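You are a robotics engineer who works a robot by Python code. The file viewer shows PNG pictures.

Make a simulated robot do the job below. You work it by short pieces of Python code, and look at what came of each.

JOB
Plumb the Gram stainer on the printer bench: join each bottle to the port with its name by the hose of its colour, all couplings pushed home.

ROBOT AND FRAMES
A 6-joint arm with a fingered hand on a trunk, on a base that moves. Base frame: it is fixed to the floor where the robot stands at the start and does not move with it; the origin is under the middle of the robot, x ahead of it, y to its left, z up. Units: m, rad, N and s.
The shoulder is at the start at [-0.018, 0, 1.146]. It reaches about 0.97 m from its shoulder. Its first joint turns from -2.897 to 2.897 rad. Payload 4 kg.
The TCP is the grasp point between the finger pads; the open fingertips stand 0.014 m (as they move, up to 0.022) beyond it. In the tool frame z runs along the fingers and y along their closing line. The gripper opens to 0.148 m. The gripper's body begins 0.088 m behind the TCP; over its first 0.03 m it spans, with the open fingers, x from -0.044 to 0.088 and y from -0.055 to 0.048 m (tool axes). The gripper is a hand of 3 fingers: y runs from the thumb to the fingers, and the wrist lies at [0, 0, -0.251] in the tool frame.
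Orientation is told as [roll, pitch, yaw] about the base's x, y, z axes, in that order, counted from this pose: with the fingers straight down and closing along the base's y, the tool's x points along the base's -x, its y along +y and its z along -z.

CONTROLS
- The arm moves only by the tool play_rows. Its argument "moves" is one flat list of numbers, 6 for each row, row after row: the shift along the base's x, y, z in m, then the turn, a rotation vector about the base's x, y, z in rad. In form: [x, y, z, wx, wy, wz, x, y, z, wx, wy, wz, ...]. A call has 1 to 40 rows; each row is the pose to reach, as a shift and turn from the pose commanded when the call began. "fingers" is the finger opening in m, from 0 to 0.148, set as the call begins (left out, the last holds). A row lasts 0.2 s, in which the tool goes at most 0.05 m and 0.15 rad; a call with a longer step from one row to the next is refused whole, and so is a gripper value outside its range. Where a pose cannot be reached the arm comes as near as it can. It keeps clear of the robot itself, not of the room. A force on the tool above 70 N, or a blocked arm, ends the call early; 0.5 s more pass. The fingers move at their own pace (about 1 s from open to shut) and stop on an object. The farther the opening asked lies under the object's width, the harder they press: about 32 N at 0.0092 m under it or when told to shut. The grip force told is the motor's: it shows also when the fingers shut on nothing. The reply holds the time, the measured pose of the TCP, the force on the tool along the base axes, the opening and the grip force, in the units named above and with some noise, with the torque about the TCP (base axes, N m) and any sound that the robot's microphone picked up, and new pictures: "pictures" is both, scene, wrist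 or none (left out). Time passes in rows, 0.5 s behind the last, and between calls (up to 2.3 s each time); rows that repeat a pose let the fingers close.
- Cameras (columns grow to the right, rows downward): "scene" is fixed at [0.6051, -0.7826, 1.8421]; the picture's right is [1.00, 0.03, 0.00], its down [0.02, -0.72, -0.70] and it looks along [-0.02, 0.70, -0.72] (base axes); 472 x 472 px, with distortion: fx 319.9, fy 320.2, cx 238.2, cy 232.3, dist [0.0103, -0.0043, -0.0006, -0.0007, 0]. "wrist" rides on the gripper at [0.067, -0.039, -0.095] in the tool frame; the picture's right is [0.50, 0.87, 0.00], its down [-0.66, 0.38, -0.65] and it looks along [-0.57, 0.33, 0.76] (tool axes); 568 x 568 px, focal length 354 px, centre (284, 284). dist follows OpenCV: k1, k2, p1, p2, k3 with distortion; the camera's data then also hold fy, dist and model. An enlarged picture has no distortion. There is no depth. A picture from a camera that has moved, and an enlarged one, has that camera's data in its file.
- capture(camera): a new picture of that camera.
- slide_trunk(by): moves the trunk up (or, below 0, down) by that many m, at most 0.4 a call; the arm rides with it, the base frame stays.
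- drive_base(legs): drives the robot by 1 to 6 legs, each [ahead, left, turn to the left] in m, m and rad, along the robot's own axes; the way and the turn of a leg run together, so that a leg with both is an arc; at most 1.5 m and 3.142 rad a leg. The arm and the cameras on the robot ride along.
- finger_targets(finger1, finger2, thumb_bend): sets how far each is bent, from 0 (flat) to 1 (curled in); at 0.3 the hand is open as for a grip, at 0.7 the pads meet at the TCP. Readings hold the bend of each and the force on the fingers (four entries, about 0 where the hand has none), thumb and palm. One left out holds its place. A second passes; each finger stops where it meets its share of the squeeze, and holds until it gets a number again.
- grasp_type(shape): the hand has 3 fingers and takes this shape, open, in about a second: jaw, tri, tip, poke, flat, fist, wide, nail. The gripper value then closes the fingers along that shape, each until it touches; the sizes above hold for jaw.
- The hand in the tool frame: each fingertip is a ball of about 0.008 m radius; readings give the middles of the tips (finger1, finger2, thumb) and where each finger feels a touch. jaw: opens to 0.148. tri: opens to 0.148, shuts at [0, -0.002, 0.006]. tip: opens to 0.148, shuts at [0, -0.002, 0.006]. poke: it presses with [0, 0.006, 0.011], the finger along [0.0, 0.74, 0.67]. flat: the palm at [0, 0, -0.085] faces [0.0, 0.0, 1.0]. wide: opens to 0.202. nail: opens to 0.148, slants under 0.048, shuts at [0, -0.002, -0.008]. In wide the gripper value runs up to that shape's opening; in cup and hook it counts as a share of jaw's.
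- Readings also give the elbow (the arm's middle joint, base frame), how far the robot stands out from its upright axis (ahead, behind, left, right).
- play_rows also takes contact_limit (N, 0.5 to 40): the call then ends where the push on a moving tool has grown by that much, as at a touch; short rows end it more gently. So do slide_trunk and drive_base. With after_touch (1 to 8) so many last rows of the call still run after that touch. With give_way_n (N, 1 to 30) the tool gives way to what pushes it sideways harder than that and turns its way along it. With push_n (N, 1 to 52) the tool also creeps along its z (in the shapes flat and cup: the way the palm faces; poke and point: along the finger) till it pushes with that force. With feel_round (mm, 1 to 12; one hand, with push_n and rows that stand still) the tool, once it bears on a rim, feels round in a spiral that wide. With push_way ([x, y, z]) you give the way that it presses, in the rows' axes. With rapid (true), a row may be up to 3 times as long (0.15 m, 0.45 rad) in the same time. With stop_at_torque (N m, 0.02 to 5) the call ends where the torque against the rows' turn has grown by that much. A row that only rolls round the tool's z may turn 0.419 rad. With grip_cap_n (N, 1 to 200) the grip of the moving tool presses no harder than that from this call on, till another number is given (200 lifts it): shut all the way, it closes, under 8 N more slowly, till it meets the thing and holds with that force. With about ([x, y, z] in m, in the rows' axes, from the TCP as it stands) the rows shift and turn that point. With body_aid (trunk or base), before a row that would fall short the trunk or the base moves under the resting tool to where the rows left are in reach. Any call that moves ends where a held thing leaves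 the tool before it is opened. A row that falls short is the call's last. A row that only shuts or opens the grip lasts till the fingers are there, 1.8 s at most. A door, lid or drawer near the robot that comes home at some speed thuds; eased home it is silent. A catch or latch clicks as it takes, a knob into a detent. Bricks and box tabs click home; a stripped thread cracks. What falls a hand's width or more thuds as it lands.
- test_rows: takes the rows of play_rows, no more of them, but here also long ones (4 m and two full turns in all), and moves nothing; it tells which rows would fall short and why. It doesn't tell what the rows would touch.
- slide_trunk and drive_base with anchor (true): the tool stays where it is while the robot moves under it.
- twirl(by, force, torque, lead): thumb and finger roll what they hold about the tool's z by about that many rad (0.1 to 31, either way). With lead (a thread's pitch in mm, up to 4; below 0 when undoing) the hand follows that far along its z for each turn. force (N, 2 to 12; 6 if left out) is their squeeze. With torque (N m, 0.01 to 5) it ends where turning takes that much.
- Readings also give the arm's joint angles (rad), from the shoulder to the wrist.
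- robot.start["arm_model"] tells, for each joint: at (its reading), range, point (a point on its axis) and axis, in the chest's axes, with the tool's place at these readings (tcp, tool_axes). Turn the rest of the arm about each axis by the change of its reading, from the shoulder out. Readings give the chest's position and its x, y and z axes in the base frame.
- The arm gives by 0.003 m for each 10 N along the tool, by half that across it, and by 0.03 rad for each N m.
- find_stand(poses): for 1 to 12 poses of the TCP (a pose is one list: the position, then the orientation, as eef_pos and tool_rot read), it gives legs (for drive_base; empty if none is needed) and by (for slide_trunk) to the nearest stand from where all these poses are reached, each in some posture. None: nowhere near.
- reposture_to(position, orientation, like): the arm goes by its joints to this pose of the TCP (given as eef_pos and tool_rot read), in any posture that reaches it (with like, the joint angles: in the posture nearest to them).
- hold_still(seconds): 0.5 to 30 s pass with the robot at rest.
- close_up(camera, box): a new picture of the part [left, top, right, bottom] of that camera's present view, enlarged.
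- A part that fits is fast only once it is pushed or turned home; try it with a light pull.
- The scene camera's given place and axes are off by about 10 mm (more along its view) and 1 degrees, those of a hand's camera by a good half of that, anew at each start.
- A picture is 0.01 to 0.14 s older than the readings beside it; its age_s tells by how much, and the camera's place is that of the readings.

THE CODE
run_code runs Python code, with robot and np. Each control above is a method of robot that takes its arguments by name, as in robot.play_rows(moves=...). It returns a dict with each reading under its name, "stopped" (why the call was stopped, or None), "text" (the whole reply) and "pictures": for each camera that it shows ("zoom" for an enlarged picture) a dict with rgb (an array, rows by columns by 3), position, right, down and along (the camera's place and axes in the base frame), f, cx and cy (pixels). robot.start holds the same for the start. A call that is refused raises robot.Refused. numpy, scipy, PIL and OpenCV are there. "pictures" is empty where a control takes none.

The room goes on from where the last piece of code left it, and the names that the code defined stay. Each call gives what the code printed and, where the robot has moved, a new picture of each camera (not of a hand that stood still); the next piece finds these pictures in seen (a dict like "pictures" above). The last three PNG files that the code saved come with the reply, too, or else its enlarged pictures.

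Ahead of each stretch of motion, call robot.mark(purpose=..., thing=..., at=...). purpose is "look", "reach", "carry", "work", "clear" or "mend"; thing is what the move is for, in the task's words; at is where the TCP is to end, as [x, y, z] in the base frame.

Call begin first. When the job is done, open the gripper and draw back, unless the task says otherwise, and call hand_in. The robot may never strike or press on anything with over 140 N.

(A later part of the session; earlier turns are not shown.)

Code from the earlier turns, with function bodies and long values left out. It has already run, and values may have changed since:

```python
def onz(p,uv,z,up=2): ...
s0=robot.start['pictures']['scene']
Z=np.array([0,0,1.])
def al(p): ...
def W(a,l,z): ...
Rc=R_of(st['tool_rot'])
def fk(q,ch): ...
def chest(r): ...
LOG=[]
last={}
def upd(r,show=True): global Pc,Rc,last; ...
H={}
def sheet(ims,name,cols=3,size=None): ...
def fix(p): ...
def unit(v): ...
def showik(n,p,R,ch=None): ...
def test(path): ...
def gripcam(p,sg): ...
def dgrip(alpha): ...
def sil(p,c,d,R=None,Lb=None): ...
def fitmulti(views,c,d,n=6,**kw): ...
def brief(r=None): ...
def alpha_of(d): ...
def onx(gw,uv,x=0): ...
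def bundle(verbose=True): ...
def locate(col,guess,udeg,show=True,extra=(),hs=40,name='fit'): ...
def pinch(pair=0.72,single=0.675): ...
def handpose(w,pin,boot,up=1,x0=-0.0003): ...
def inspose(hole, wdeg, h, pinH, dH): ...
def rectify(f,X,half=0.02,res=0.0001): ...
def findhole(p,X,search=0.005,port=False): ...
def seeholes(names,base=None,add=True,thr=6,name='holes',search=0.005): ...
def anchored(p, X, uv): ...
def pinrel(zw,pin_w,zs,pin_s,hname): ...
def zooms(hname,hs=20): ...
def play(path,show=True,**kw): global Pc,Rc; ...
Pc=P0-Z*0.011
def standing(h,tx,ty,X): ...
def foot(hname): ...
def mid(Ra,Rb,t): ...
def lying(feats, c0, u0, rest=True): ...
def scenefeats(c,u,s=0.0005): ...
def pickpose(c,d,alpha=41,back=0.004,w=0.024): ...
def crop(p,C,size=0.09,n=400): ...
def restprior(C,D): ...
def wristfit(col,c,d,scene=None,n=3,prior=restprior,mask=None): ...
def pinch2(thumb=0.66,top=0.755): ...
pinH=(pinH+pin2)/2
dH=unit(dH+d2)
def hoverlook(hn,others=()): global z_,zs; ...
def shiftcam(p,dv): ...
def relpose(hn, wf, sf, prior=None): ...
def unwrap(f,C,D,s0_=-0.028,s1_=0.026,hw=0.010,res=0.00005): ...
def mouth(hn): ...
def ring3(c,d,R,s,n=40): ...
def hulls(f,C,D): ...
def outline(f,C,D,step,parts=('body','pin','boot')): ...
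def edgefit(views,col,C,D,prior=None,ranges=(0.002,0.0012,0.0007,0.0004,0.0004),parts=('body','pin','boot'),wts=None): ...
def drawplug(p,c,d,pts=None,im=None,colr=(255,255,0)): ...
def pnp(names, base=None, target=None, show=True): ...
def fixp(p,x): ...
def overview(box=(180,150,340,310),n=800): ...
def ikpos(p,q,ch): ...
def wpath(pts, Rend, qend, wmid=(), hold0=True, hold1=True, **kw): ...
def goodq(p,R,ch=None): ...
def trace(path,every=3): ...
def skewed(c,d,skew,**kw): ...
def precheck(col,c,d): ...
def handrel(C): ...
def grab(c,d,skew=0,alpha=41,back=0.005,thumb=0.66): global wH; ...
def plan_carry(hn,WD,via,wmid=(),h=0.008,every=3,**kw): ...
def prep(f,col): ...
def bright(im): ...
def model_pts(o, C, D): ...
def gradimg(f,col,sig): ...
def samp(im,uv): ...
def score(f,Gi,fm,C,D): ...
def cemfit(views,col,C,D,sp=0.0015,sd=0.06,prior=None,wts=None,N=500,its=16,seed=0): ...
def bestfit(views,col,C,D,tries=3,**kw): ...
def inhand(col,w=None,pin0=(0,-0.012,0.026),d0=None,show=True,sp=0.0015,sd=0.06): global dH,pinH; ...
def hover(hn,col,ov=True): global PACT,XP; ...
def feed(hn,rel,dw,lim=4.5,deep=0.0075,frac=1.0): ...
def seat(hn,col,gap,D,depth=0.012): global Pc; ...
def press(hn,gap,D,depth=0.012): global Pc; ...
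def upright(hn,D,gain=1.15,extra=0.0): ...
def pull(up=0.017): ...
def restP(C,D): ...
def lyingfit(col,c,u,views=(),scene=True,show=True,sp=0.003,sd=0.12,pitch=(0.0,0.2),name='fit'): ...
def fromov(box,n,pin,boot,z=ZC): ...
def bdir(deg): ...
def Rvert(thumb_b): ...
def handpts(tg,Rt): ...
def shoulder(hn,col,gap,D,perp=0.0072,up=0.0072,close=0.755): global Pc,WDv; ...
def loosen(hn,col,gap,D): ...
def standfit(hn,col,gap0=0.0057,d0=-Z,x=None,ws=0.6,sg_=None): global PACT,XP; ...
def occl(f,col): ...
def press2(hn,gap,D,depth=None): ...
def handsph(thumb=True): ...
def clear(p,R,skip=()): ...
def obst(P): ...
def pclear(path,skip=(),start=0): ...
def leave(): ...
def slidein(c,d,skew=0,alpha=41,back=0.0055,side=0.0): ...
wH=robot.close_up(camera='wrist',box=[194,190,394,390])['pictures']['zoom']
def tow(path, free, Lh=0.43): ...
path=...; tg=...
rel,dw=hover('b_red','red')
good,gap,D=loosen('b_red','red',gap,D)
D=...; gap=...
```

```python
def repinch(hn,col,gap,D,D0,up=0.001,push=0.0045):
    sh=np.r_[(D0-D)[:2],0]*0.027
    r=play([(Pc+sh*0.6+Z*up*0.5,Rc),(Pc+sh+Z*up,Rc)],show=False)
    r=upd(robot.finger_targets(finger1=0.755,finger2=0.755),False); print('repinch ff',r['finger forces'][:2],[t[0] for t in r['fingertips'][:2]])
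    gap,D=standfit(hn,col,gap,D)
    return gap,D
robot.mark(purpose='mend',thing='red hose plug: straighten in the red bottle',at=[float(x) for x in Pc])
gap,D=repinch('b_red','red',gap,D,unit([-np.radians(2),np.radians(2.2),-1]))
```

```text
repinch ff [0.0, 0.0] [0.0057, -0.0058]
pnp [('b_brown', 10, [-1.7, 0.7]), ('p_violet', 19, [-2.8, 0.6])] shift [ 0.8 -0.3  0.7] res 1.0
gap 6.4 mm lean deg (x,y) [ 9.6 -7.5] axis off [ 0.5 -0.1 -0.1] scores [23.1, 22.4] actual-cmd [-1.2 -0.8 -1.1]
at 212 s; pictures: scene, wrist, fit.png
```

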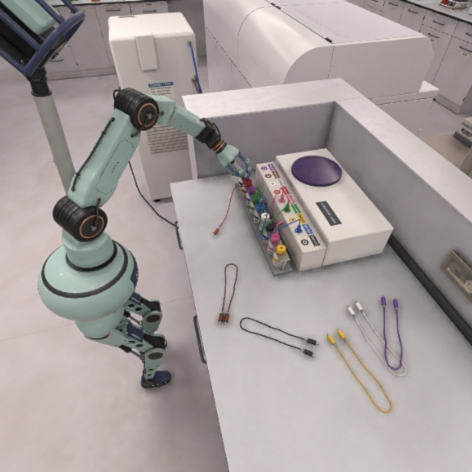

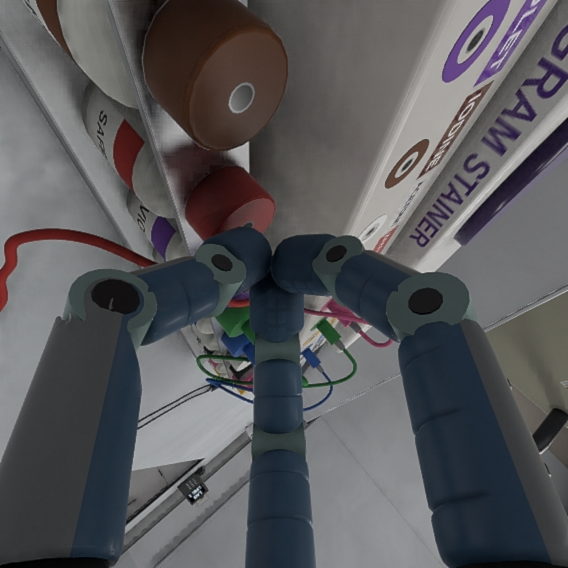

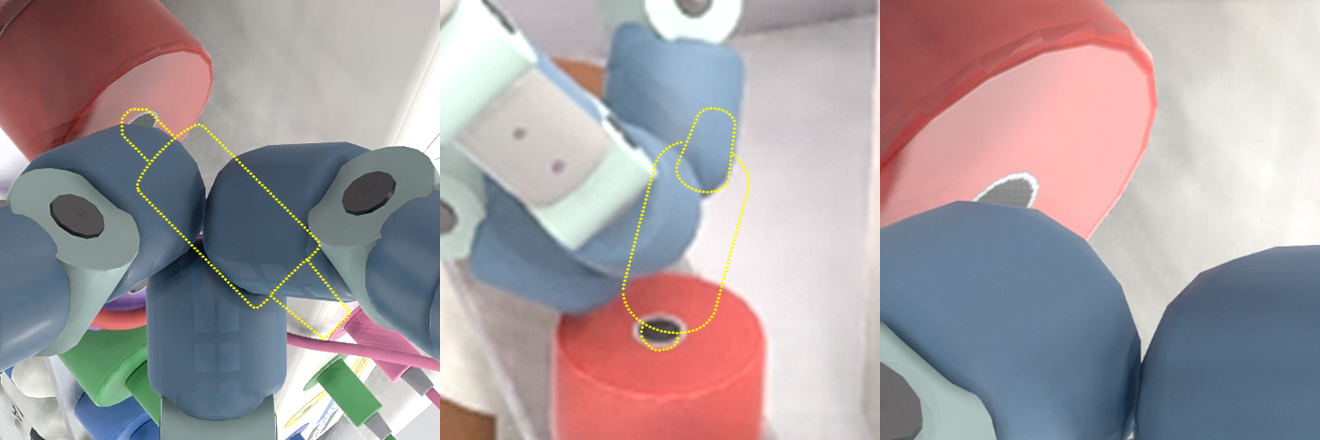

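```python
print(last['text'][-300:])
print([l.get('heard') for l in LOG[-4:]])
w=robot.capture(camera='wrist')['pictures']['wrist']
sheet([overview((205,160,285,240),880)],'a',1)
z=robot.close_up(camera='wrist',box=[130,200,370,440])['pictures']['zoom']; sheet([bright(z['rgb'])],'b',1,800)
```

```text
1.995]
elbow: [0.2636, 0.1574, 1.3993]
trunk travel left (down, up): [-0.293, 0.024]
robot x, y, heading: [0.0957, -0.0537, 0.298]
stands out: [0.619, 0.262, 0.386, 0.26]
chest position: [0.0543, -0.0651, 1.1485]
chest axes: [[0.951, 0.2891, -0.1092], [-0.2909, 0.9568, 0.0], [0.1045, 0.0318, 0.994]]
[None, None, None, None]
at 212 s; pictures: a.png, b.png
```

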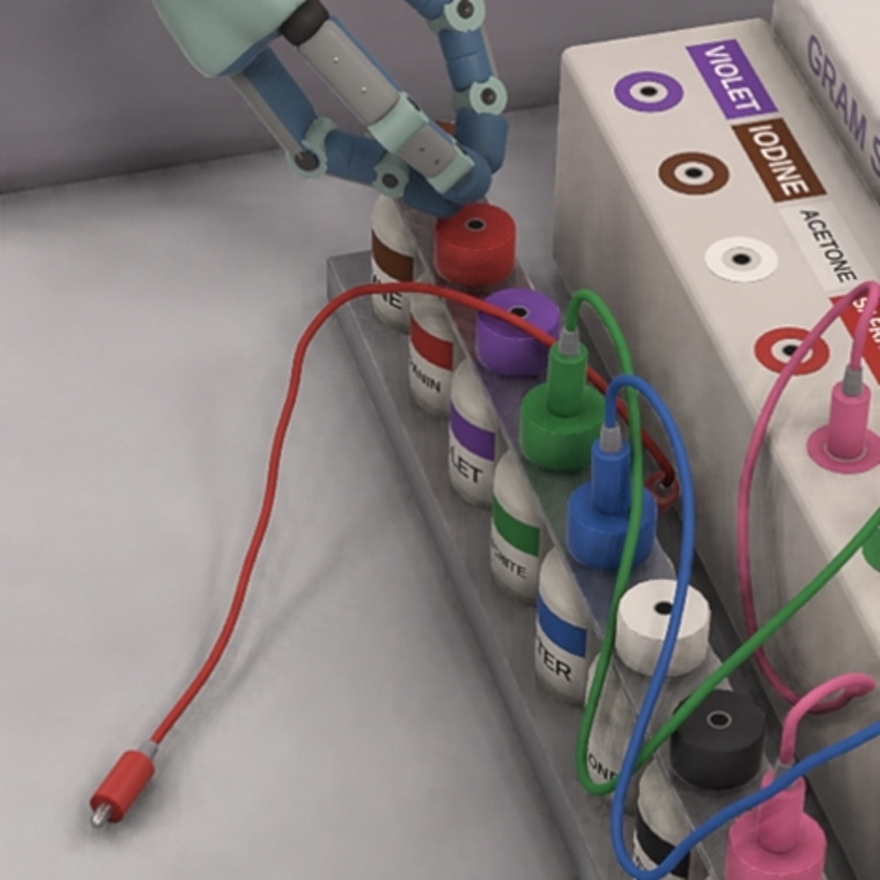

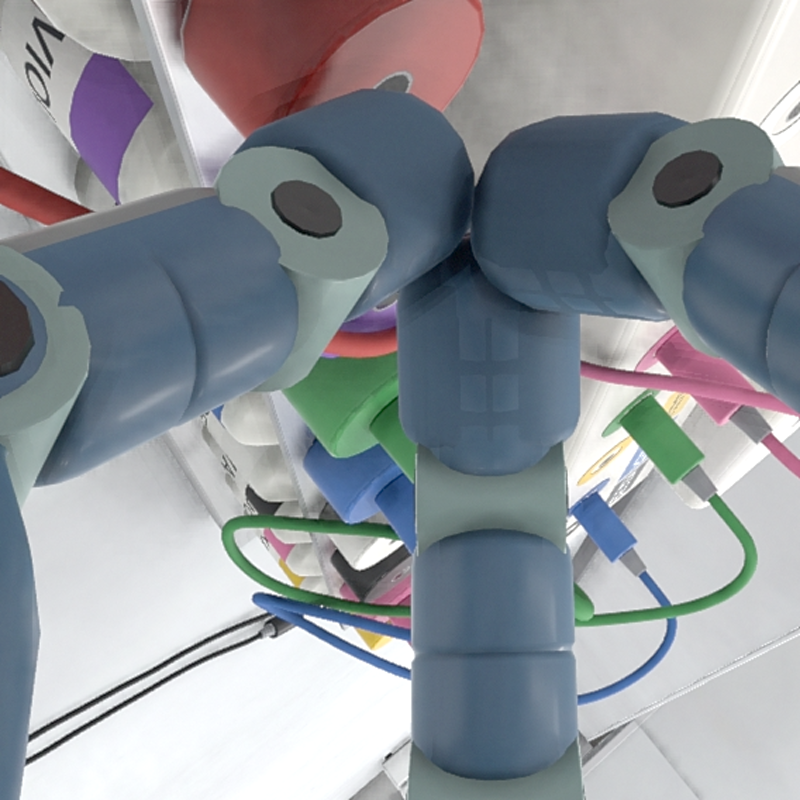

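```python
box=(205,160,285,240)
c0,u=fromov(box,880,(95,824),(155,745)); c,d=lyingfit('red',c0,u,pitch=(0.02,0.05))
fs=fix(s0); print('fallen plug top ~',[np.round(al(onz(fs,(205+662/11,160+487/11),z,1)),3).tolist() for z in (0.93,0.945,0.96)])
for alpha in (41,45):
  for sk in (0,5):
    tg,Rt=skewed(c,d,sk,alpha=alpha,back=0.005); print(alpha,sk,clear(tg,Rt),np.round(al(tg-0.251*Rt[:,2]),3)); showik('',tg,Rt)
print(last['joint angles'])
```

```text
red c [0.4796 0.1281 0.9064] al [ 0.4961 -0.0195  0.9064] yaw -112.3 pitch -0.2 scores [51.3, 51.3, 51.2] spread 0.0
fallen plug top ~ [[0.731, 0.063, 0.93], [0.725, 0.046, 0.945], [0.718, 0.03, 0.96]]
41 0 [(38, 'b_red_cap', [0.0, 0.0, -0.25]), (43, 'b_violet_cap', [0.0, 0.0, -0.25]), (54, 'plate', [0.0, 0.0, -0.25])] [0.62  0.131 1.085]
 [([-0.36, 0.9, 1.4, -0.42, 1.53, -0.32], True), ([-0.36, 0.9, 1.4, 2.73, -1.53, 2.82], True)]
41 5 [(44, 'b_red_cap', [0.0, 0.0, -0.25]), (52, 'b_violet_cap', [0.0, 0.0, -0.25]), (59, 'plate', [0.0, 0.0, -0.25])] [0.607 0.141 1.085]
 [([-0.39, 0.88, 1.45, -0.46, 1.5, -0.35], True), ([-0.39, 0.88, 1.45, 2.68, -1.5, 2.8], True)]
45 0 [(54, 'b_violet_cap', [0.0, 0.0, -0.25]), (54, 'b_red_cap', [0.0, 0.0, -0.25]), (59, 'base', [-0.06, 0.03, -0.04])] [0.613 0.122 1.097]
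 [([-0.35, 0.85, 1.46, -0.4, 1.46, -0.32], True), ([-0.35, 0.85, 1.46, 2.74, -1.46, 2.82], True)]
45 5 [(59, 'b_red_cap', [0.0, 0.0, -0.25]), (60, 'base', [-0.06, 0.03, -0.04]), (63, 'b_violet_cap', [0.0, 0.0, -0.25])] [0.6   0.131 1.097]
 [([-0.37, 0.84, 1.5, -0.45, 1.42, -0.35], True), ([-0.37, 0.84, 1.5, 2.69, -1.42, 2.79], True)]
[-0.639, 0.649, 0.0, 1.538, -1.155, 0.913, 1.995]
at 212 s; pictures: fit.png
```

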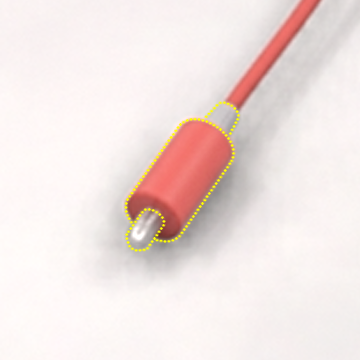

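```python
tg,Rt=skewed(c,d,0,alpha=42,back=0.0055); hv=tg+Z*0.018; qe=goodq(hv,Rt)
path=wpath([Pc+Z*0.04+WDv*0.02,W(0.60,0.14,1.12),W(0.52,0.01,1.06),hv+Z*0.04,hv],Rt,qe,hold0=False)
trace(path,3); pclear(path,start=1)
robot.mark(purpose='mend',thing='red hose: take its other plug',at=[float(x) for x in tg])
r=play(path,fingers=0.024)
OTHER=[]
c2,d2=precheck('red',c,d)
```

```text
0 [0.673 0.156 1.038] wr [0.52 0.26 1.21] [-0.65  0.65  1.51 -1.12  0.95  1.89] 
3 [0.653 0.16  1.073] wr [0.53 0.28 1.26] [-0.67  0.61  1.43 -0.95  1.09  1.36] 
6 [0.623 0.15  1.101] wr [0.53 0.27 1.3 ] [-0.67  0.56  1.4  -0.8   1.22  0.88] 
9 [0.585 0.112 1.104] wr [0.53 0.24 1.31] [-0.63  0.51  1.43 -0.66  1.33  0.45] 
12 [0.541 0.045 1.074] wr [0.55 0.19 1.28] [-0.52  0.52  1.52 -0.55  1.42  0.11] 
15 [ 0.509 -0.004  1.016] wr [0.59 0.14 1.2 ] [-0.41  0.64  1.52 -0.45  1.5  -0.19] 
18 [ 0.5   -0.015  0.938] wr [0.62 0.13 1.11] [-0.36  0.85  1.43 -0.41  1.54 -0.33] 
least room [((21, 'b_red_cap', [0.0, -0.02, 0.01]), 1), ((35, 'b_red_cap', [0.0, -0.02, 0.01]), 2), ((38, 'wall', [0.0, 0.0, -0.25]), 3)]
t 216.4 stop None pos [0.4813 0.1332 0.9356] al [ 0.4992 -0.0151  0.9356] rpy [-0.839, 0.007, -0.398] F [0.9, -0.3, -0.1] w 0.0236 gf 0.0
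red c [0.4795 0.1277 0.9064] al [ 0.4958 -0.0198  0.9064] yaw -113.1 pitch -0.0 scores [95.6, 95.6, 95.5] spread 0.0
at 216 s; pictures: scene, wrist, fit.png
```

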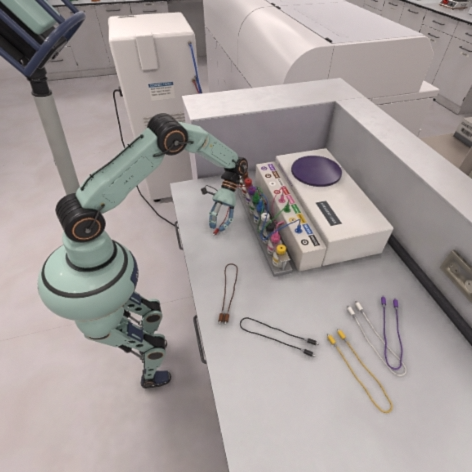

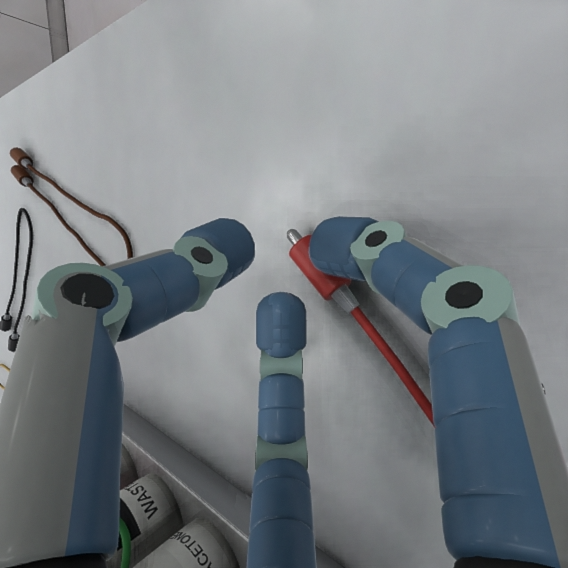

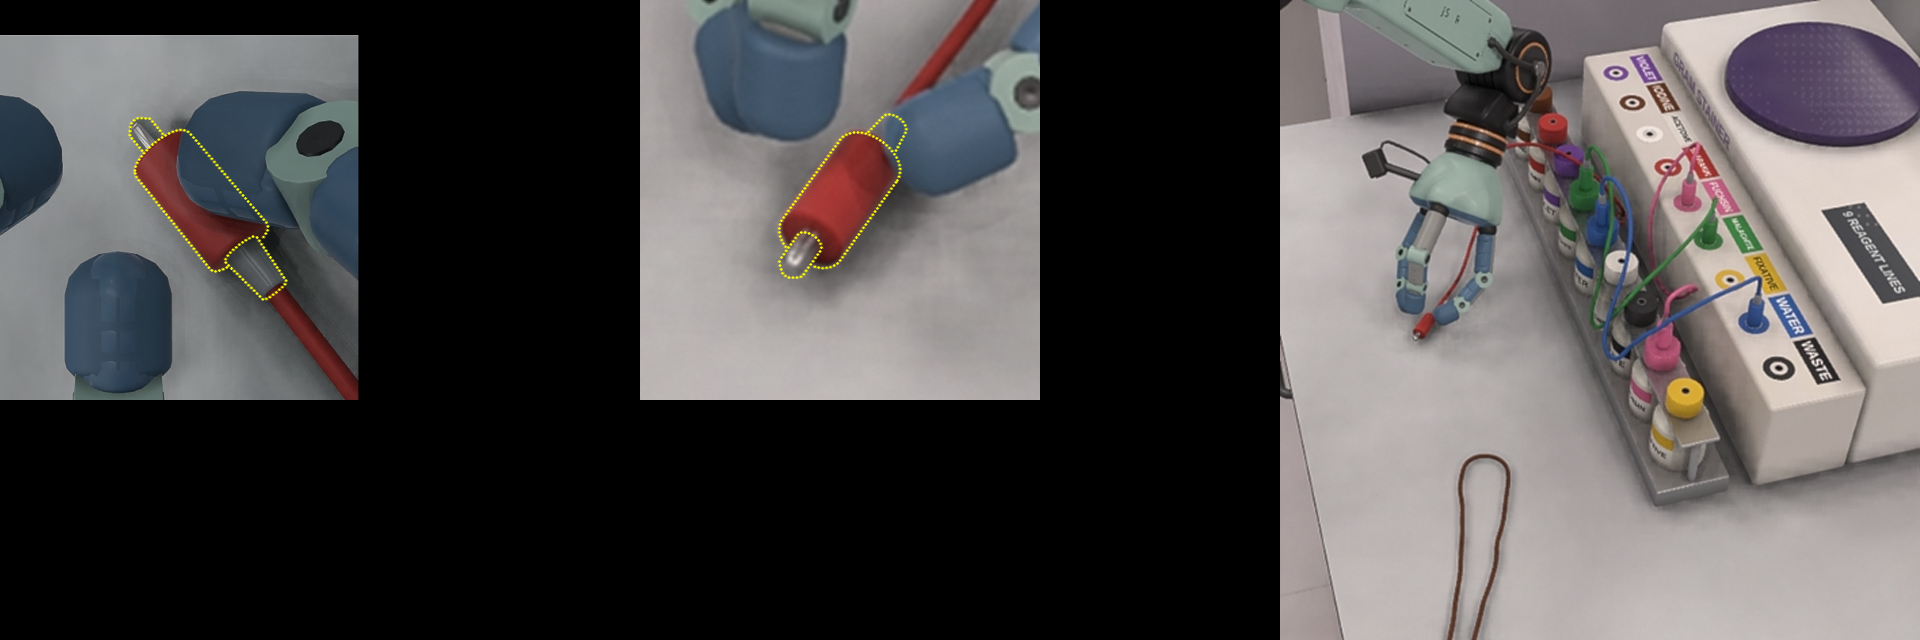

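```python
c,d=c2,d2
ok=grab(c,d,0,41,back=0.0055,thumb=0.672); print(ok)
if ok:
    im=inhand('red',w=wH,show=False); sheet([im],'hand',1,420)
    top=W(0.665,0.085,1.47)
    q=np.array(last['joint angles']); q[4:]=(-0.45,0.95,0.5); q,e=ikpos(top,q,chest(last)); Rtop=fk(q,chest(last))[1]; print(np.round(q,2),e,'boot dir',np.round(al(-Rtop@dH),2))
    path=[(Pc+Z*0.004,Rc)]+wpath([Pc+Z*0.08,W(0.54,0.03,1.2),W(0.655,0.085,1.33),top],Rtop,q); trace(path,3); test(path); pclear(path)
```

```text
cmd-cam [1.5 1.  2.6] cmd-eef [ 0.4 -0.1  2.6]
down by [  1.5   0.7 -18. ]
t 217.7 stop None pos [0.4817 0.1335 0.9204] al [ 0.4996 -0.0149  0.9204] rpy [-0.857, 0.0, -0.405] F [-0.3, 0.3, -0.3] w 0.0237 gf 0.0
 ff [0.3, 0.1, 0.0, 0.0, 0.1, 0.1]
step 1 [5.2, 5.3] [0.014, -0.0123]
t 219.5 stop None pos [0.4816 0.1336 0.9205] al [ 0.4996 -0.0148  0.9205] rpy [-0.857, 0.0, -0.405] F [0.5, 0.7, -0.3] w 0.0059 gf 6.9
 bend [0.66, 0.67, 0.67] ff [7.2, 7.3, 0.0, 0.0, 0.1, 0.0] tq [0.01, -0.01, 0.03] 
 tips(grip) [[0.0133, 0.0023, 0.0074], [-0.0122, 0.0028, 0.0085], [0.0003, -0.0131, 0.0054]]
 touch(grip) [[0.0064, 0.004, 0.0095], [-0.0055, 0.0043, 0.0099], None]
  ['mean force: [-0.29, -0.12, -0.01]']
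True
in hand: pin [ 0.0002 -0.0106  0.0298] d [-0.0011 -0.6366  0.7712] alpha 39.5 scores [48.9, 48.9, 48.9] spread 0.0
[-0.44  0.08  0.    1.17 -0.45  0.95  0.5 ] 1.0105159400553372e-06 boot dir [-0.23 -0.    0.97]
0 [ 0.501 -0.015  0.926] wr [0.62 0.13 1.09] [-0.36  0.89  1.4  -0.41  1.55 -0.32] 
3 [ 0.508 -0.008  1.021] wr [0.59 0.13 1.22] [-0.38  0.62  1.52 -0.41  1.5  -0.25] 
6 [0.526 0.013 1.125] wr [0.54 0.12 1.35] [-0.41  0.33  1.6  -0.42  1.38 -0.09] 
9 [0.554 0.034 1.201] wr [0.5  0.11 1.44] [-0.43  0.16  1.6  -0.43  1.22  0.12] 
12 [0.606 0.062 1.276] wr [0.49 0.1  1.49] [-0.44  0.1   1.51 -0.44  1.06  0.35] 
15 [0.653 0.082 1.383] wr [0.48 0.09 1.56] [-0.44  0.09  1.32 -0.45  0.97  0.48] 
18 [0.665 0.085 1.47 ] wr [0.46 0.08 1.62] [-0.44  0.08  1.17 -0.45  0.95  0.5 ] 
19 rows: every row is in reach
least room [((42, 'b_red_cap', [0.0, 0.0, -0.25]), 0), ((62, 'base', [-0.06, 0.03, -0.04]), 1), ((71, 'plate', [-0.06, 0.03, -0.04]), 2)]
at 220 s; pictures: scene, wrist, fit.png, hand.png
```

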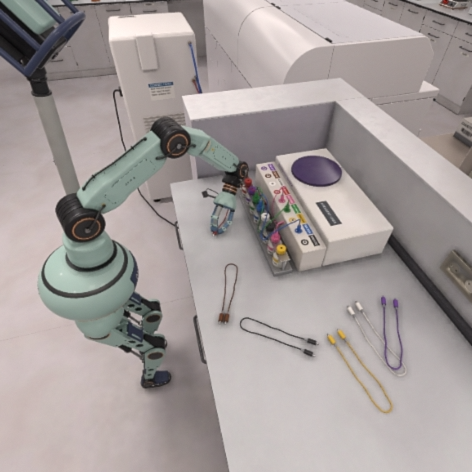

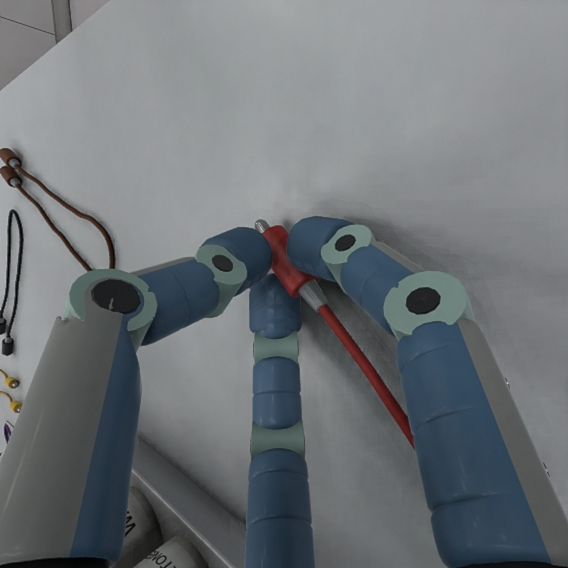

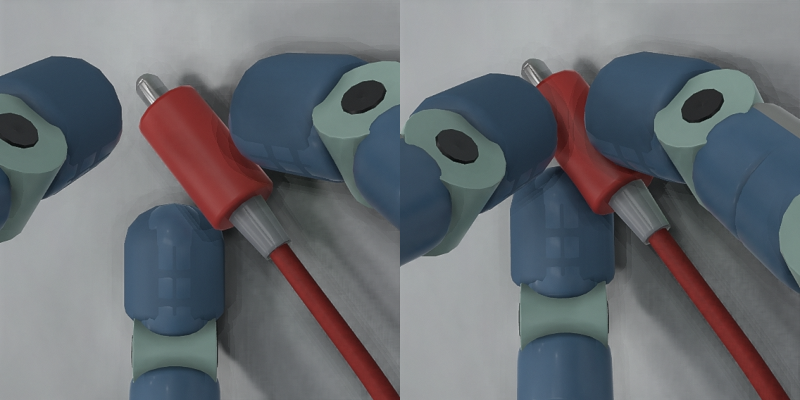

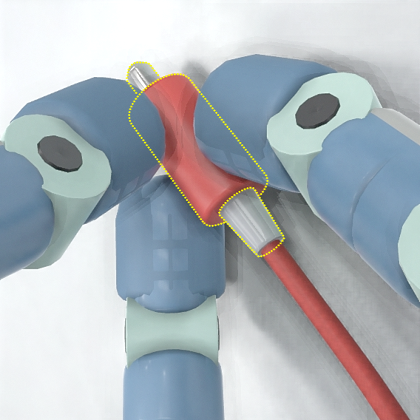

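```python
top=W(0.695,0.085,1.45)
q=np.array(last['joint angles']); q[4:]=(-0.45,1.15,0.4); q,e=ikpos(top,q,chest(last)); Rtop=fk(q,chest(last))[1]; print(np.round(q,2),e,'boot dir',np.round(al(-Rtop@dH),2))
path=[(Pc+Z*0.004,Rc)]+wpath([Pc+Z*0.08,W(0.56,0.04,1.17),W(0.695,0.085,1.27),top],Rtop,q,vmax=0.032); test(path); pclear(path)
robot.mark(purpose='mend',thing='red hose: lift its fallen plug out from behind the rack',at=[float(x) for x in top])
r=play(path); brief()
sheet([overview((180,60,340,260),800)],'a',1)
```

```text
[-0.44  0.26  0.    0.92 -0.45  1.15  0.4 ] 6.207183608065478e-08 boot dir [-0.12  0.1   0.99]
22 rows: every row is in reach
least room [((42, 'b_red_cap', [0.0, 0.0, -0.25]), 0), ((56, 'b_red_cap', [0.0, 0.0, -0.25]), 1), ((70, 'plate', [-0.06, 0.03, -0.04]), 2)]
t 224.4 stop None pos [0.6379 0.2878 1.4483] al [0.6945 0.0863 1.4483] rpy [0.814, -0.097, -1.27] F [-0.9, -1.1, -0.4] w 0.0059 gf 7.4
 bend [0.67, 0.67, 0.67] ff [7.1, 7.1, 0.0, 0.0, 0.0, 0.0] tq [0.02, -0.03, -0.02] 
 tips(grip) [[0.0116, 0.0036, 0.0077], [-0.0122, 0.0028, 0.0085], [0.0003, -0.0131, 0.0054]]
 touch(grip) [[0.0066, 0.0036, 0.0086], [-0.0057, 0.004, 0.0092], None]
at 225 s; pictures: scene, wrist, a.png
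```

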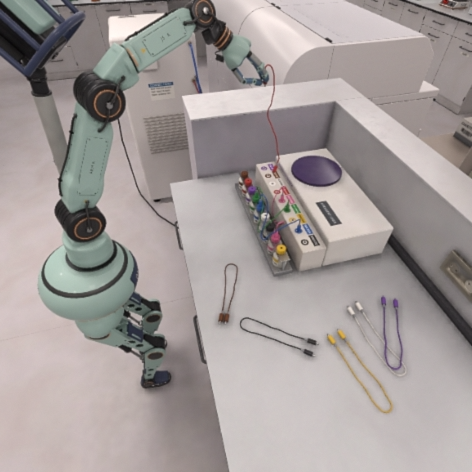

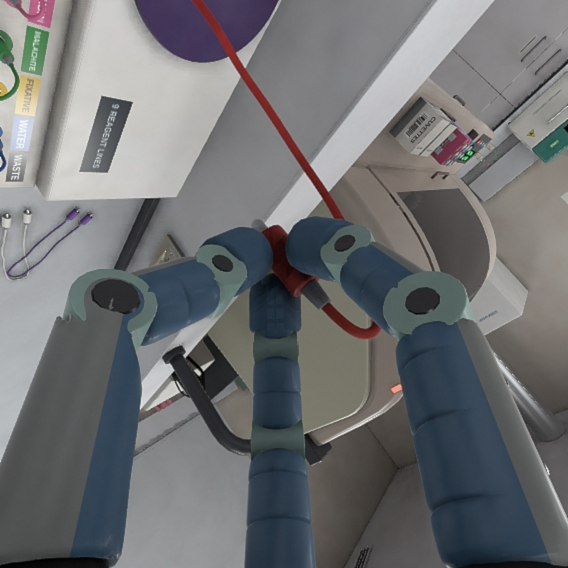

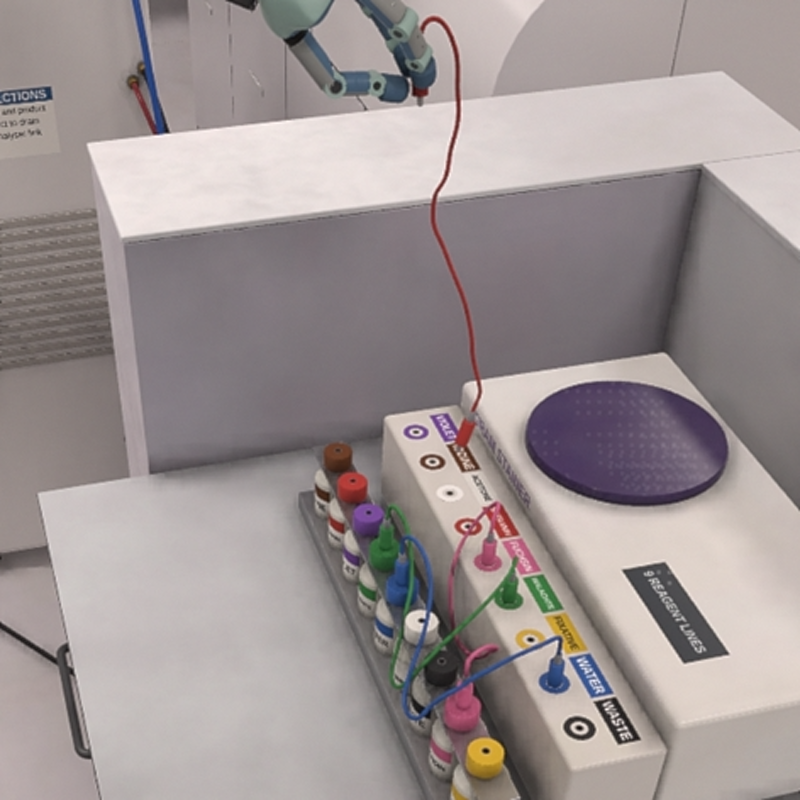

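```python
inhand('red',pin0=pinH,d0=dH,show=False)
tg,Rt=inspose(H['b_red'],-34,0.010,pinH,dH); qe=goodq(tg,Rt)
path=wpath([W(0.50,0.03,1.46),W(0.43,-0.01,1.38),W(0.43,0.0,1.27),W(0.53,0.12,1.20),W(0.65,0.165,1.13),tg+Z*0.04,tg],Rt,qe,hold0=False,vmax=0.032)
trace(path,3); test(path); pclear(path)
robot.mark(purpose='carry',thing='red hose plug to the red bottle',at=[float(x) for x in tg])
r=play(path); brief()
OTHER=['green','blue']
rel,dw=hover('b_red','red')
```

```text
in hand: pin [-0.0003 -0.0125  0.0288] d [ 0.0002 -0.7334  0.6798] alpha 47.2 scores [43.8, 43.8, 43.8] spread 0.0
0 [0.68  0.081 1.451] wr [0.5  0.1  1.62] [-0.44  0.21  0.98 -0.46  1.15  0.42] 
3 [0.591 0.055 1.451] wr [0.41 0.08 1.63] [-0.49 -0.05  1.32 -0.52  1.13  0.56] 
6 [0.503 0.026 1.44 ] wr [0.32 0.05 1.61] [-0.56 -0.32  1.63 -0.6   1.11  0.74] 
9 [ 0.441 -0.003  1.383] wr [0.26 0.03 1.55] [-0.64 -0.51  1.96 -0.74  1.07  1.06] 
12 [0.435 0.003 1.293] wr [0.26 0.06 1.47] [-0.7  -0.46  2.17 -0.88  1.03  1.38] 
15 [0.479 0.059 1.236] wr [0.32 0.13 1.41] [-0.75 -0.19  2.11 -0.96  1.    1.58] 
18 [0.54  0.116 1.195] wr [0.38 0.19 1.37] [-0.76  0.08  1.93 -1.02  0.98  1.71] 
21 [0.613 0.151 1.151] wr [0.45 0.24 1.32] [-0.71  0.33  1.71 -1.07  0.97  1.83] 
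24 [0.667 0.159 1.081] wr [0.51 0.26 1.25] [-0.67  0.56  1.55 -1.13  0.95  1.96] 
26 [0.669 0.158 1.044] wr [0.52 0.26 1.21] [-0.66  0.63  1.53 -1.14  0.95  1.97] 
27 rows: every row is in reach
least room [((14, 'b_red_cap', [0.0, -0.02, 0.01]), 26), ((25, 'b_red_cap', [0.0, -0.02, 0.01]), 25), ((51, 'b_red_cap', [0.0, -0.02, 0.01]), 24)]
t 234.1 stop None pos [0.5919 0.347  1.0422] al [0.668  0.1565 1.0422] rpy [0.824, 0.008, -1.864] F [-0.1, 0.2, -0.8] w 0.005 gf 6.2
 bend [0.67, 0.67, 0.67] ff [6.6, 6.7, 0.1, 0.1, 0.1, 0.0] tq [0.0, 0.01, 0.01] 
 tips(grip) [[0.0116, 0.0036, 0.0077], [-0.0112, 0.003, 0.0071], [0.0003, -0.0131, 0.0054]]
 touch(grip) [[0.0074, 0.0038, 0.0089], [-0.0073, 0.0047, 0.01], None]
in hand: pin [-0.0003 -0.0127  0.0282] d [-0.0098 -0.7541  0.6567] alpha 49.0 scores [42.3, 42.3, 42.3] spread 0.0
pnp [('b_brown', 12, [1.1, -0.5]), ('p_violet', 20, [1.3, -0.5]), ('b_red', 12, [1.4, -0.9])] shift [-1.   0.4 -0.3] res 1.2
pin-hole mm [-1.7 -2.  10. ] lean [ 1.7 -0.3] actual-cmd [-1.2 -2.4 -3. ]
at 234 s; pictures: scene, wrist, fit.png
```

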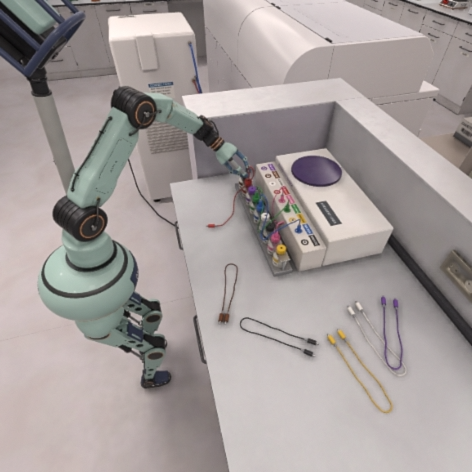

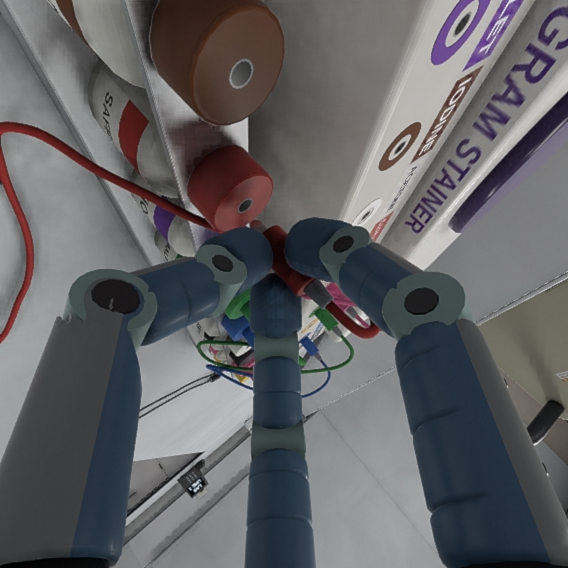

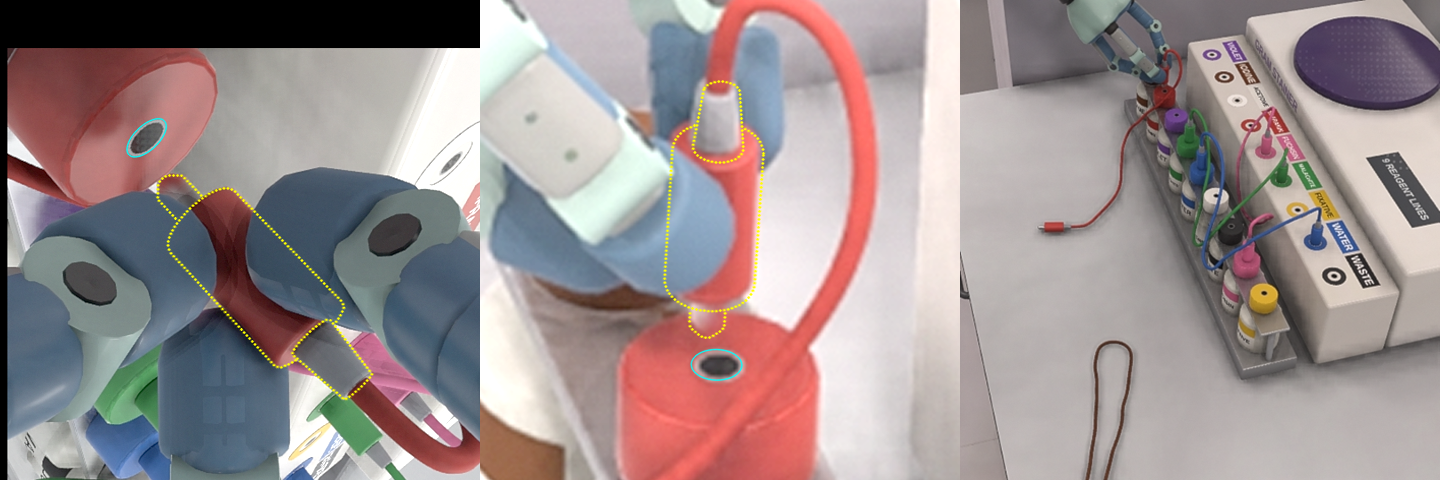

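```python
robot.mark(purpose='work',thing='red hose plug into the red bottle',at=[float(x) for x in Pc-rel-Z*0.002])
base=feed('b_red',rel,dw,frac=0.7,lim=5.0,deep=0.0115)
gap,D=standfit('b_red','red'); brief()
```

```text
fed: ball centre 4.0 mm below the mouth F [-0.3, -0.6, 1.5] ff [6.6, 7.6, 0.0, 0.1, 0.0, 0.1] stop True None
pnp [('b_brown', 14, [-0.0, 0.0]), ('p_violet', 18, [-0.2, -0.0]), ('p_brown', 16, [0.1, -0.5])] shift [0.1 0.1 0. ] res 0.6
gap 5.6 mm lean deg (x,y) [-0.1  5.3] axis off [ 0.1  0.1 -0. ] scores [63.1, 62.9] actual-cmd [ 0.3 -0.1 -1.4]
 bend [0.67, 0.67, 0.67] ff [6.6, 7.6, 0.0, 0.1, 0.0, 0.1] tq [-0.01, 0.0, 0.0] 
 tips(grip) [[0.0116, 0.0036, 0.0077], [-0.0109, 0.005, 0.0085], [0.0003, -0.0131, 0.0054]]
 touch(grip) [[0.0074, 0.0049, 0.0086], [-0.006, 0.006, 0.0099], None]
  ["stopped in row 9: the force on the tool changed by as much as was asked; the commanded pose now lies on the row's line, as far along as the tool got"]
at 236 s; pictures: scene, wrist, fit.png
```

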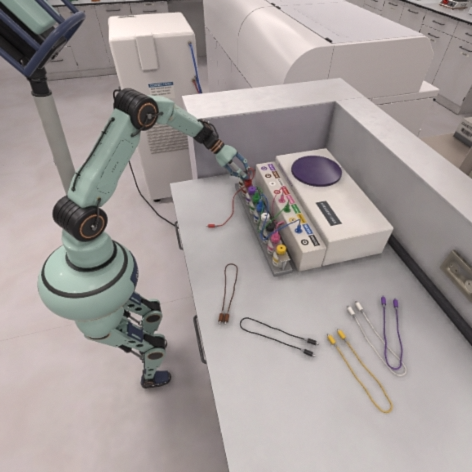

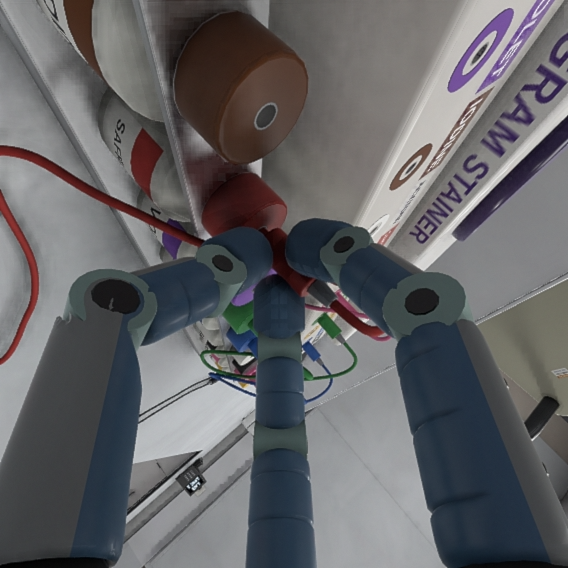

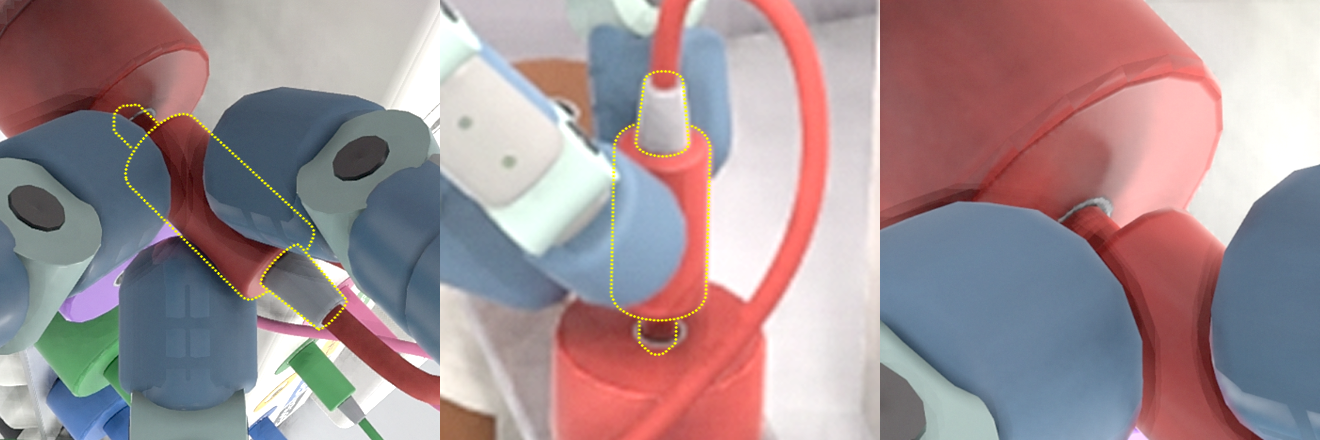

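```python
def loosen(hn,col,gap,D):
    r=upd(robot.finger_targets(finger1=0.645,finger2=0.645),False); print('loose: F',r['force'],'ff',r['finger forces'][:2])
    gap2,D2=standfit(hn,col,gap,D,x=None)
    good=abs(gap2-gap)<0.002 and gap2<0.0072 and np.linalg.norm(D2[:2])<0.21
    if not good: print('CHECK')
    return good,gap2,D2
good,gap,D=loosen('b_red','red',gap,D)
if good: gap,D=shoulder('b_red','red',gap,D)
```

```text
loose: F [0.1, -0.2, 0.4] ff [0.0, 0.0]
pnp [('b_brown', 16, [0.0, -0.0]), ('p_violet', 19, [-0.0, -0.1]), ('p_brown', 16, [0.3, -0.5])] shift [ 0.   0.1 -0. ] res 0.6
gap 5.7 mm lean deg (x,y) [1.4 5. ] axis off [ 0.3  0.2 -0. ] scores [72.1, 72.1] actual-cmd [ 0.6  0.1 -1.5]
on the shoulder: F [1.0, -0.9, 2.2] ff [6.7, 7.6] [[0.0087, 0.0028, 0.0035], [-0.0093, 0.0028, 0.0036]]
pnp [('b_brown', 12, [-0.4, -1.6]), ('p_violet', 26, [-0.4, -1.6]), ('p_brown', 23, [-0.0, -2.0]), ('b_violet', 15, [0.0, -2.3])] shift [ 0.4  1.6 -0.1] res 2.0
gap 5.6 mm lean deg (x,y) [-5.   4.2] axis off [-0.6  0.6 -0.1] scores [49.2, 49.2] actual-cmd [ 0.3 -1.2 -1.3]
at 240 s; pictures: scene, wrist, fit.png
```

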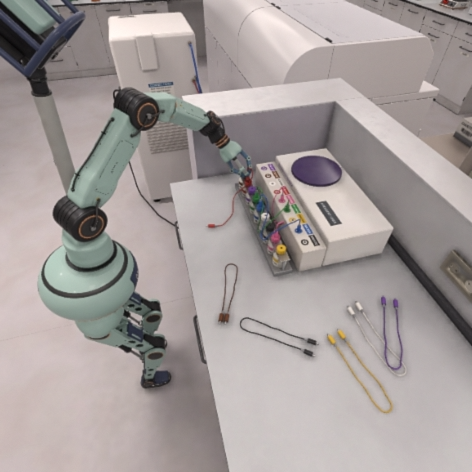

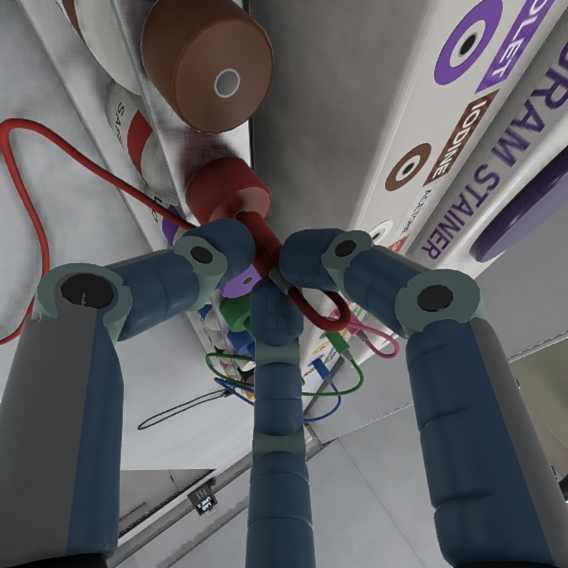

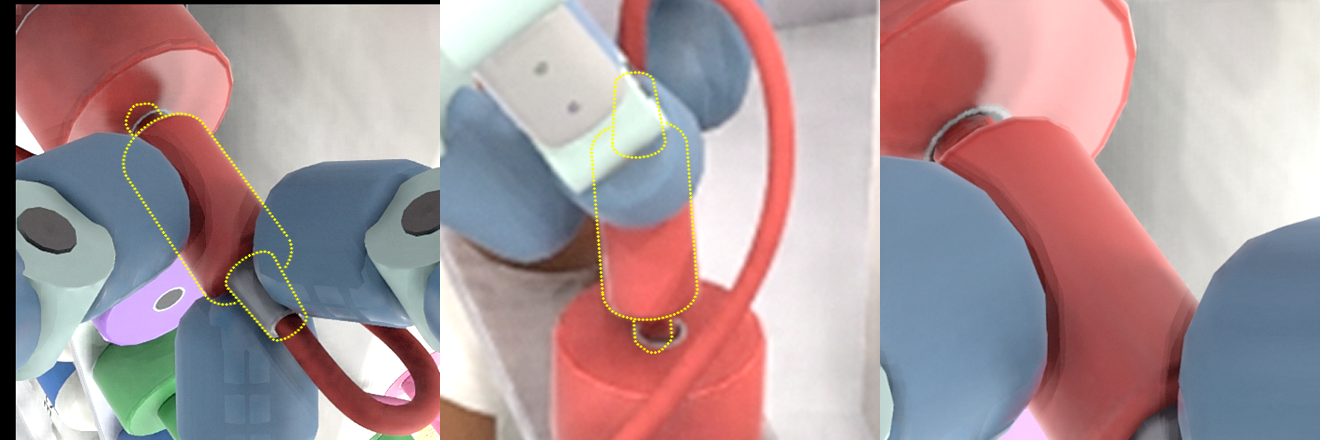

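```python
robot.mark(purpose='work',thing='red hose plug: press home in the red bottle',at=[float(x) for x in Pc-Z*0.016])
ok=press2('b_red',gap,D,depth=0.0165); print(ok)
if ok and last['force'][2]>12:
    robot.mark(purpose='work',thing='red hose plug: light pull',at=[float(x) for x in Pc+Z*0.016]); pull(0.016)
    zc,za=mouth('b_red'); sheet([bright(zc['rgb']),bright(za['rgb'])],'home',2,380)
    c0,u=fromov((180,150,340,310),480,(76,230),(112,225)); OTHER=[]
    c,d=lyingfit('red',c0,u,pitch=(0.02,0.05))
    for alpha in (41,45):
        tg,Rt=skewed(c,d,0,alpha=alpha,back=0.005); print(alpha,clear(tg,Rt),np.round(al(tg-0.251*Rt[:,2]),3)); showik('',tg,Rt)
```

```text
OFF [-0.0011 -0.0001  0.0055]
pressed: F [0.9, -1.7, 18.5] ff [11.5, 14.4] heard snap None
True
pull: F [2.5, -0.8, 0.4] ff [3.8, 3.6] None
red c [0.4574 0.1592 0.907 ] al [0.484  0.0168 0.907 ] yaw -178.1 pitch 2.9 scores [51.2, 41.9, 41.9] spread 0.1
41 [(1, 'b_blue', [0.0, 0.0, -0.25]), (29, 'b_green', [0.0, 0.0, -0.25]), (32, 'b_blue_cap', [0.0, 0.02, -0.18])] [ 0.664 -0.032  1.094]
 [([-0.08, 0.89, 1.37, 0.24, 1.54, 0.24], True), ([-0.08, 0.89, 1.37, -2.9, -1.54, -2.9], False)]
45 [(15, 'b_blue', [0.0, 0.0, -0.25]), (38, 'b_green', [0.0, 0.0, -0.25]), (44, 'b_blue_cap', [0.0, 0.02, -0.18])] [ 0.651 -0.029  1.106]
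 [([-0.09, 0.84, 1.44, 0.23, 1.46, 0.24], True), ([-0.09, 0.84, 1.44, -2.92, -1.46, -2.9], False)]
at 243 s; pictures: scene, wrist, home.png, fit.png
```

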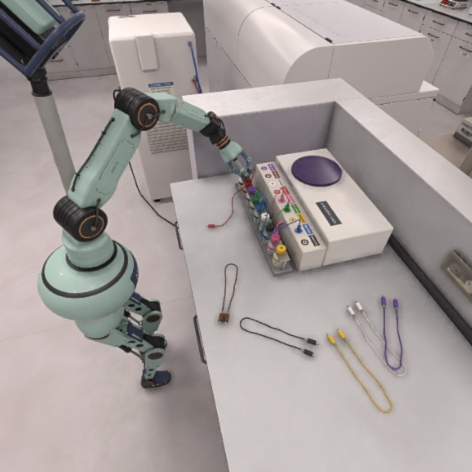

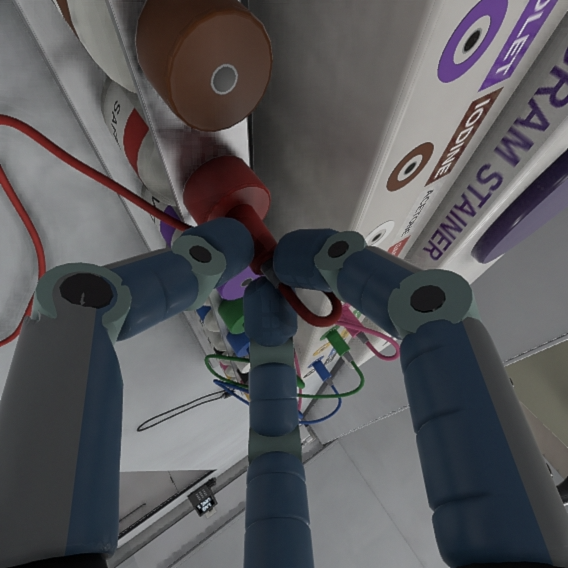

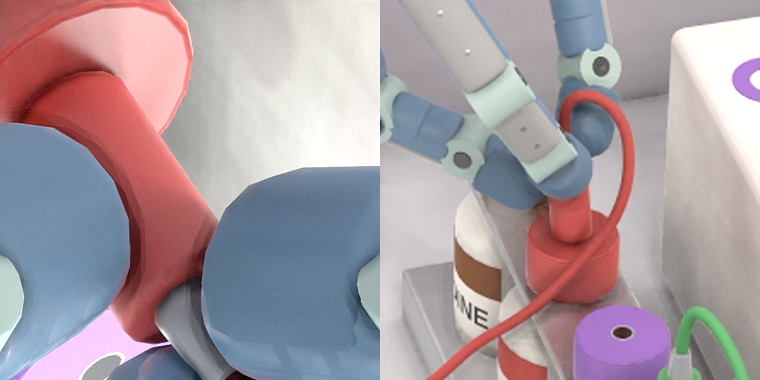

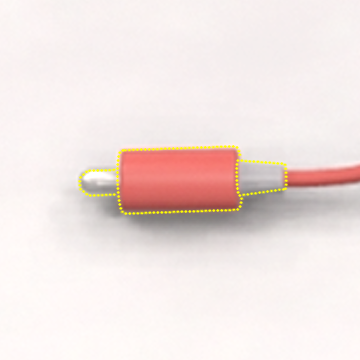

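```python
tg,Rt=skewed(c,d,0,alpha=44,back=0.0055); hv=tg+Z*0.018; qe=goodq(hv,Rt)
path=wpath(leave()+[W(0.56,0.14,1.12),W(0.49,0.03,1.06),hv+Z*0.04,hv],Rt,qe,hold0=False)
trace(path,3); pclear(path,start=2)
robot.mark(purpose='reach',thing='red hose, free plug',at=[float(x) for x in tg])
r=play(path,fingers=0.024)
c2,d2=precheck('red',c,d)
```

```text
0 [0.669 0.16  1.049] wr [0.55 0.25 1.25] [-0.61  0.62  1.43 -0.87  0.95  1.67] 
3 [0.639 0.176 1.1  ] wr [0.58 0.23 1.34] [-0.57  0.58  1.23 -0.42  1.18  1.09] 
6 [0.575 0.144 1.115] wr [0.59 0.17 1.36] [-0.46  0.49  1.31 -0.11  1.33  0.69] 
9 [0.511 0.063 1.076] wr [0.6  0.06 1.31] [-0.26  0.46  1.5   0.08  1.43  0.44] 
12 [0.489 0.018 0.983] wr [ 0.64 -0.02  1.18] [-0.1   0.7   1.49  0.21  1.5   0.27] 
14 [0.488 0.016 0.938] wr [ 0.65 -0.03  1.12] [-0.09  0.82  1.43  0.23  1.51  0.25] 
least room [((29, 'b_blue', [0.0, 0.0, -0.25]), 14), ((41, 'b_red', [0.02, 0.01, 0.01]), 2), ((45, 'b_blue', [0.0, 0.0, -0.25]), 13)]
t 247.2 stop None pos [0.4624 0.1589 0.9353] al [0.4887 0.0151 0.9353] rpy [-0.754, 0.006, -1.539] F [0.7, -0.2, 0.2] w 0.0246 gf 0.1
red c [0.4582 0.1584 0.907 ] al [0.4846 0.0158 0.907 ] yaw -176.8 pitch 0.1 scores [75.2, 75.2, 75.2] spread 0.0
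at 247 s; pictures: scene, wrist, fit.png
```

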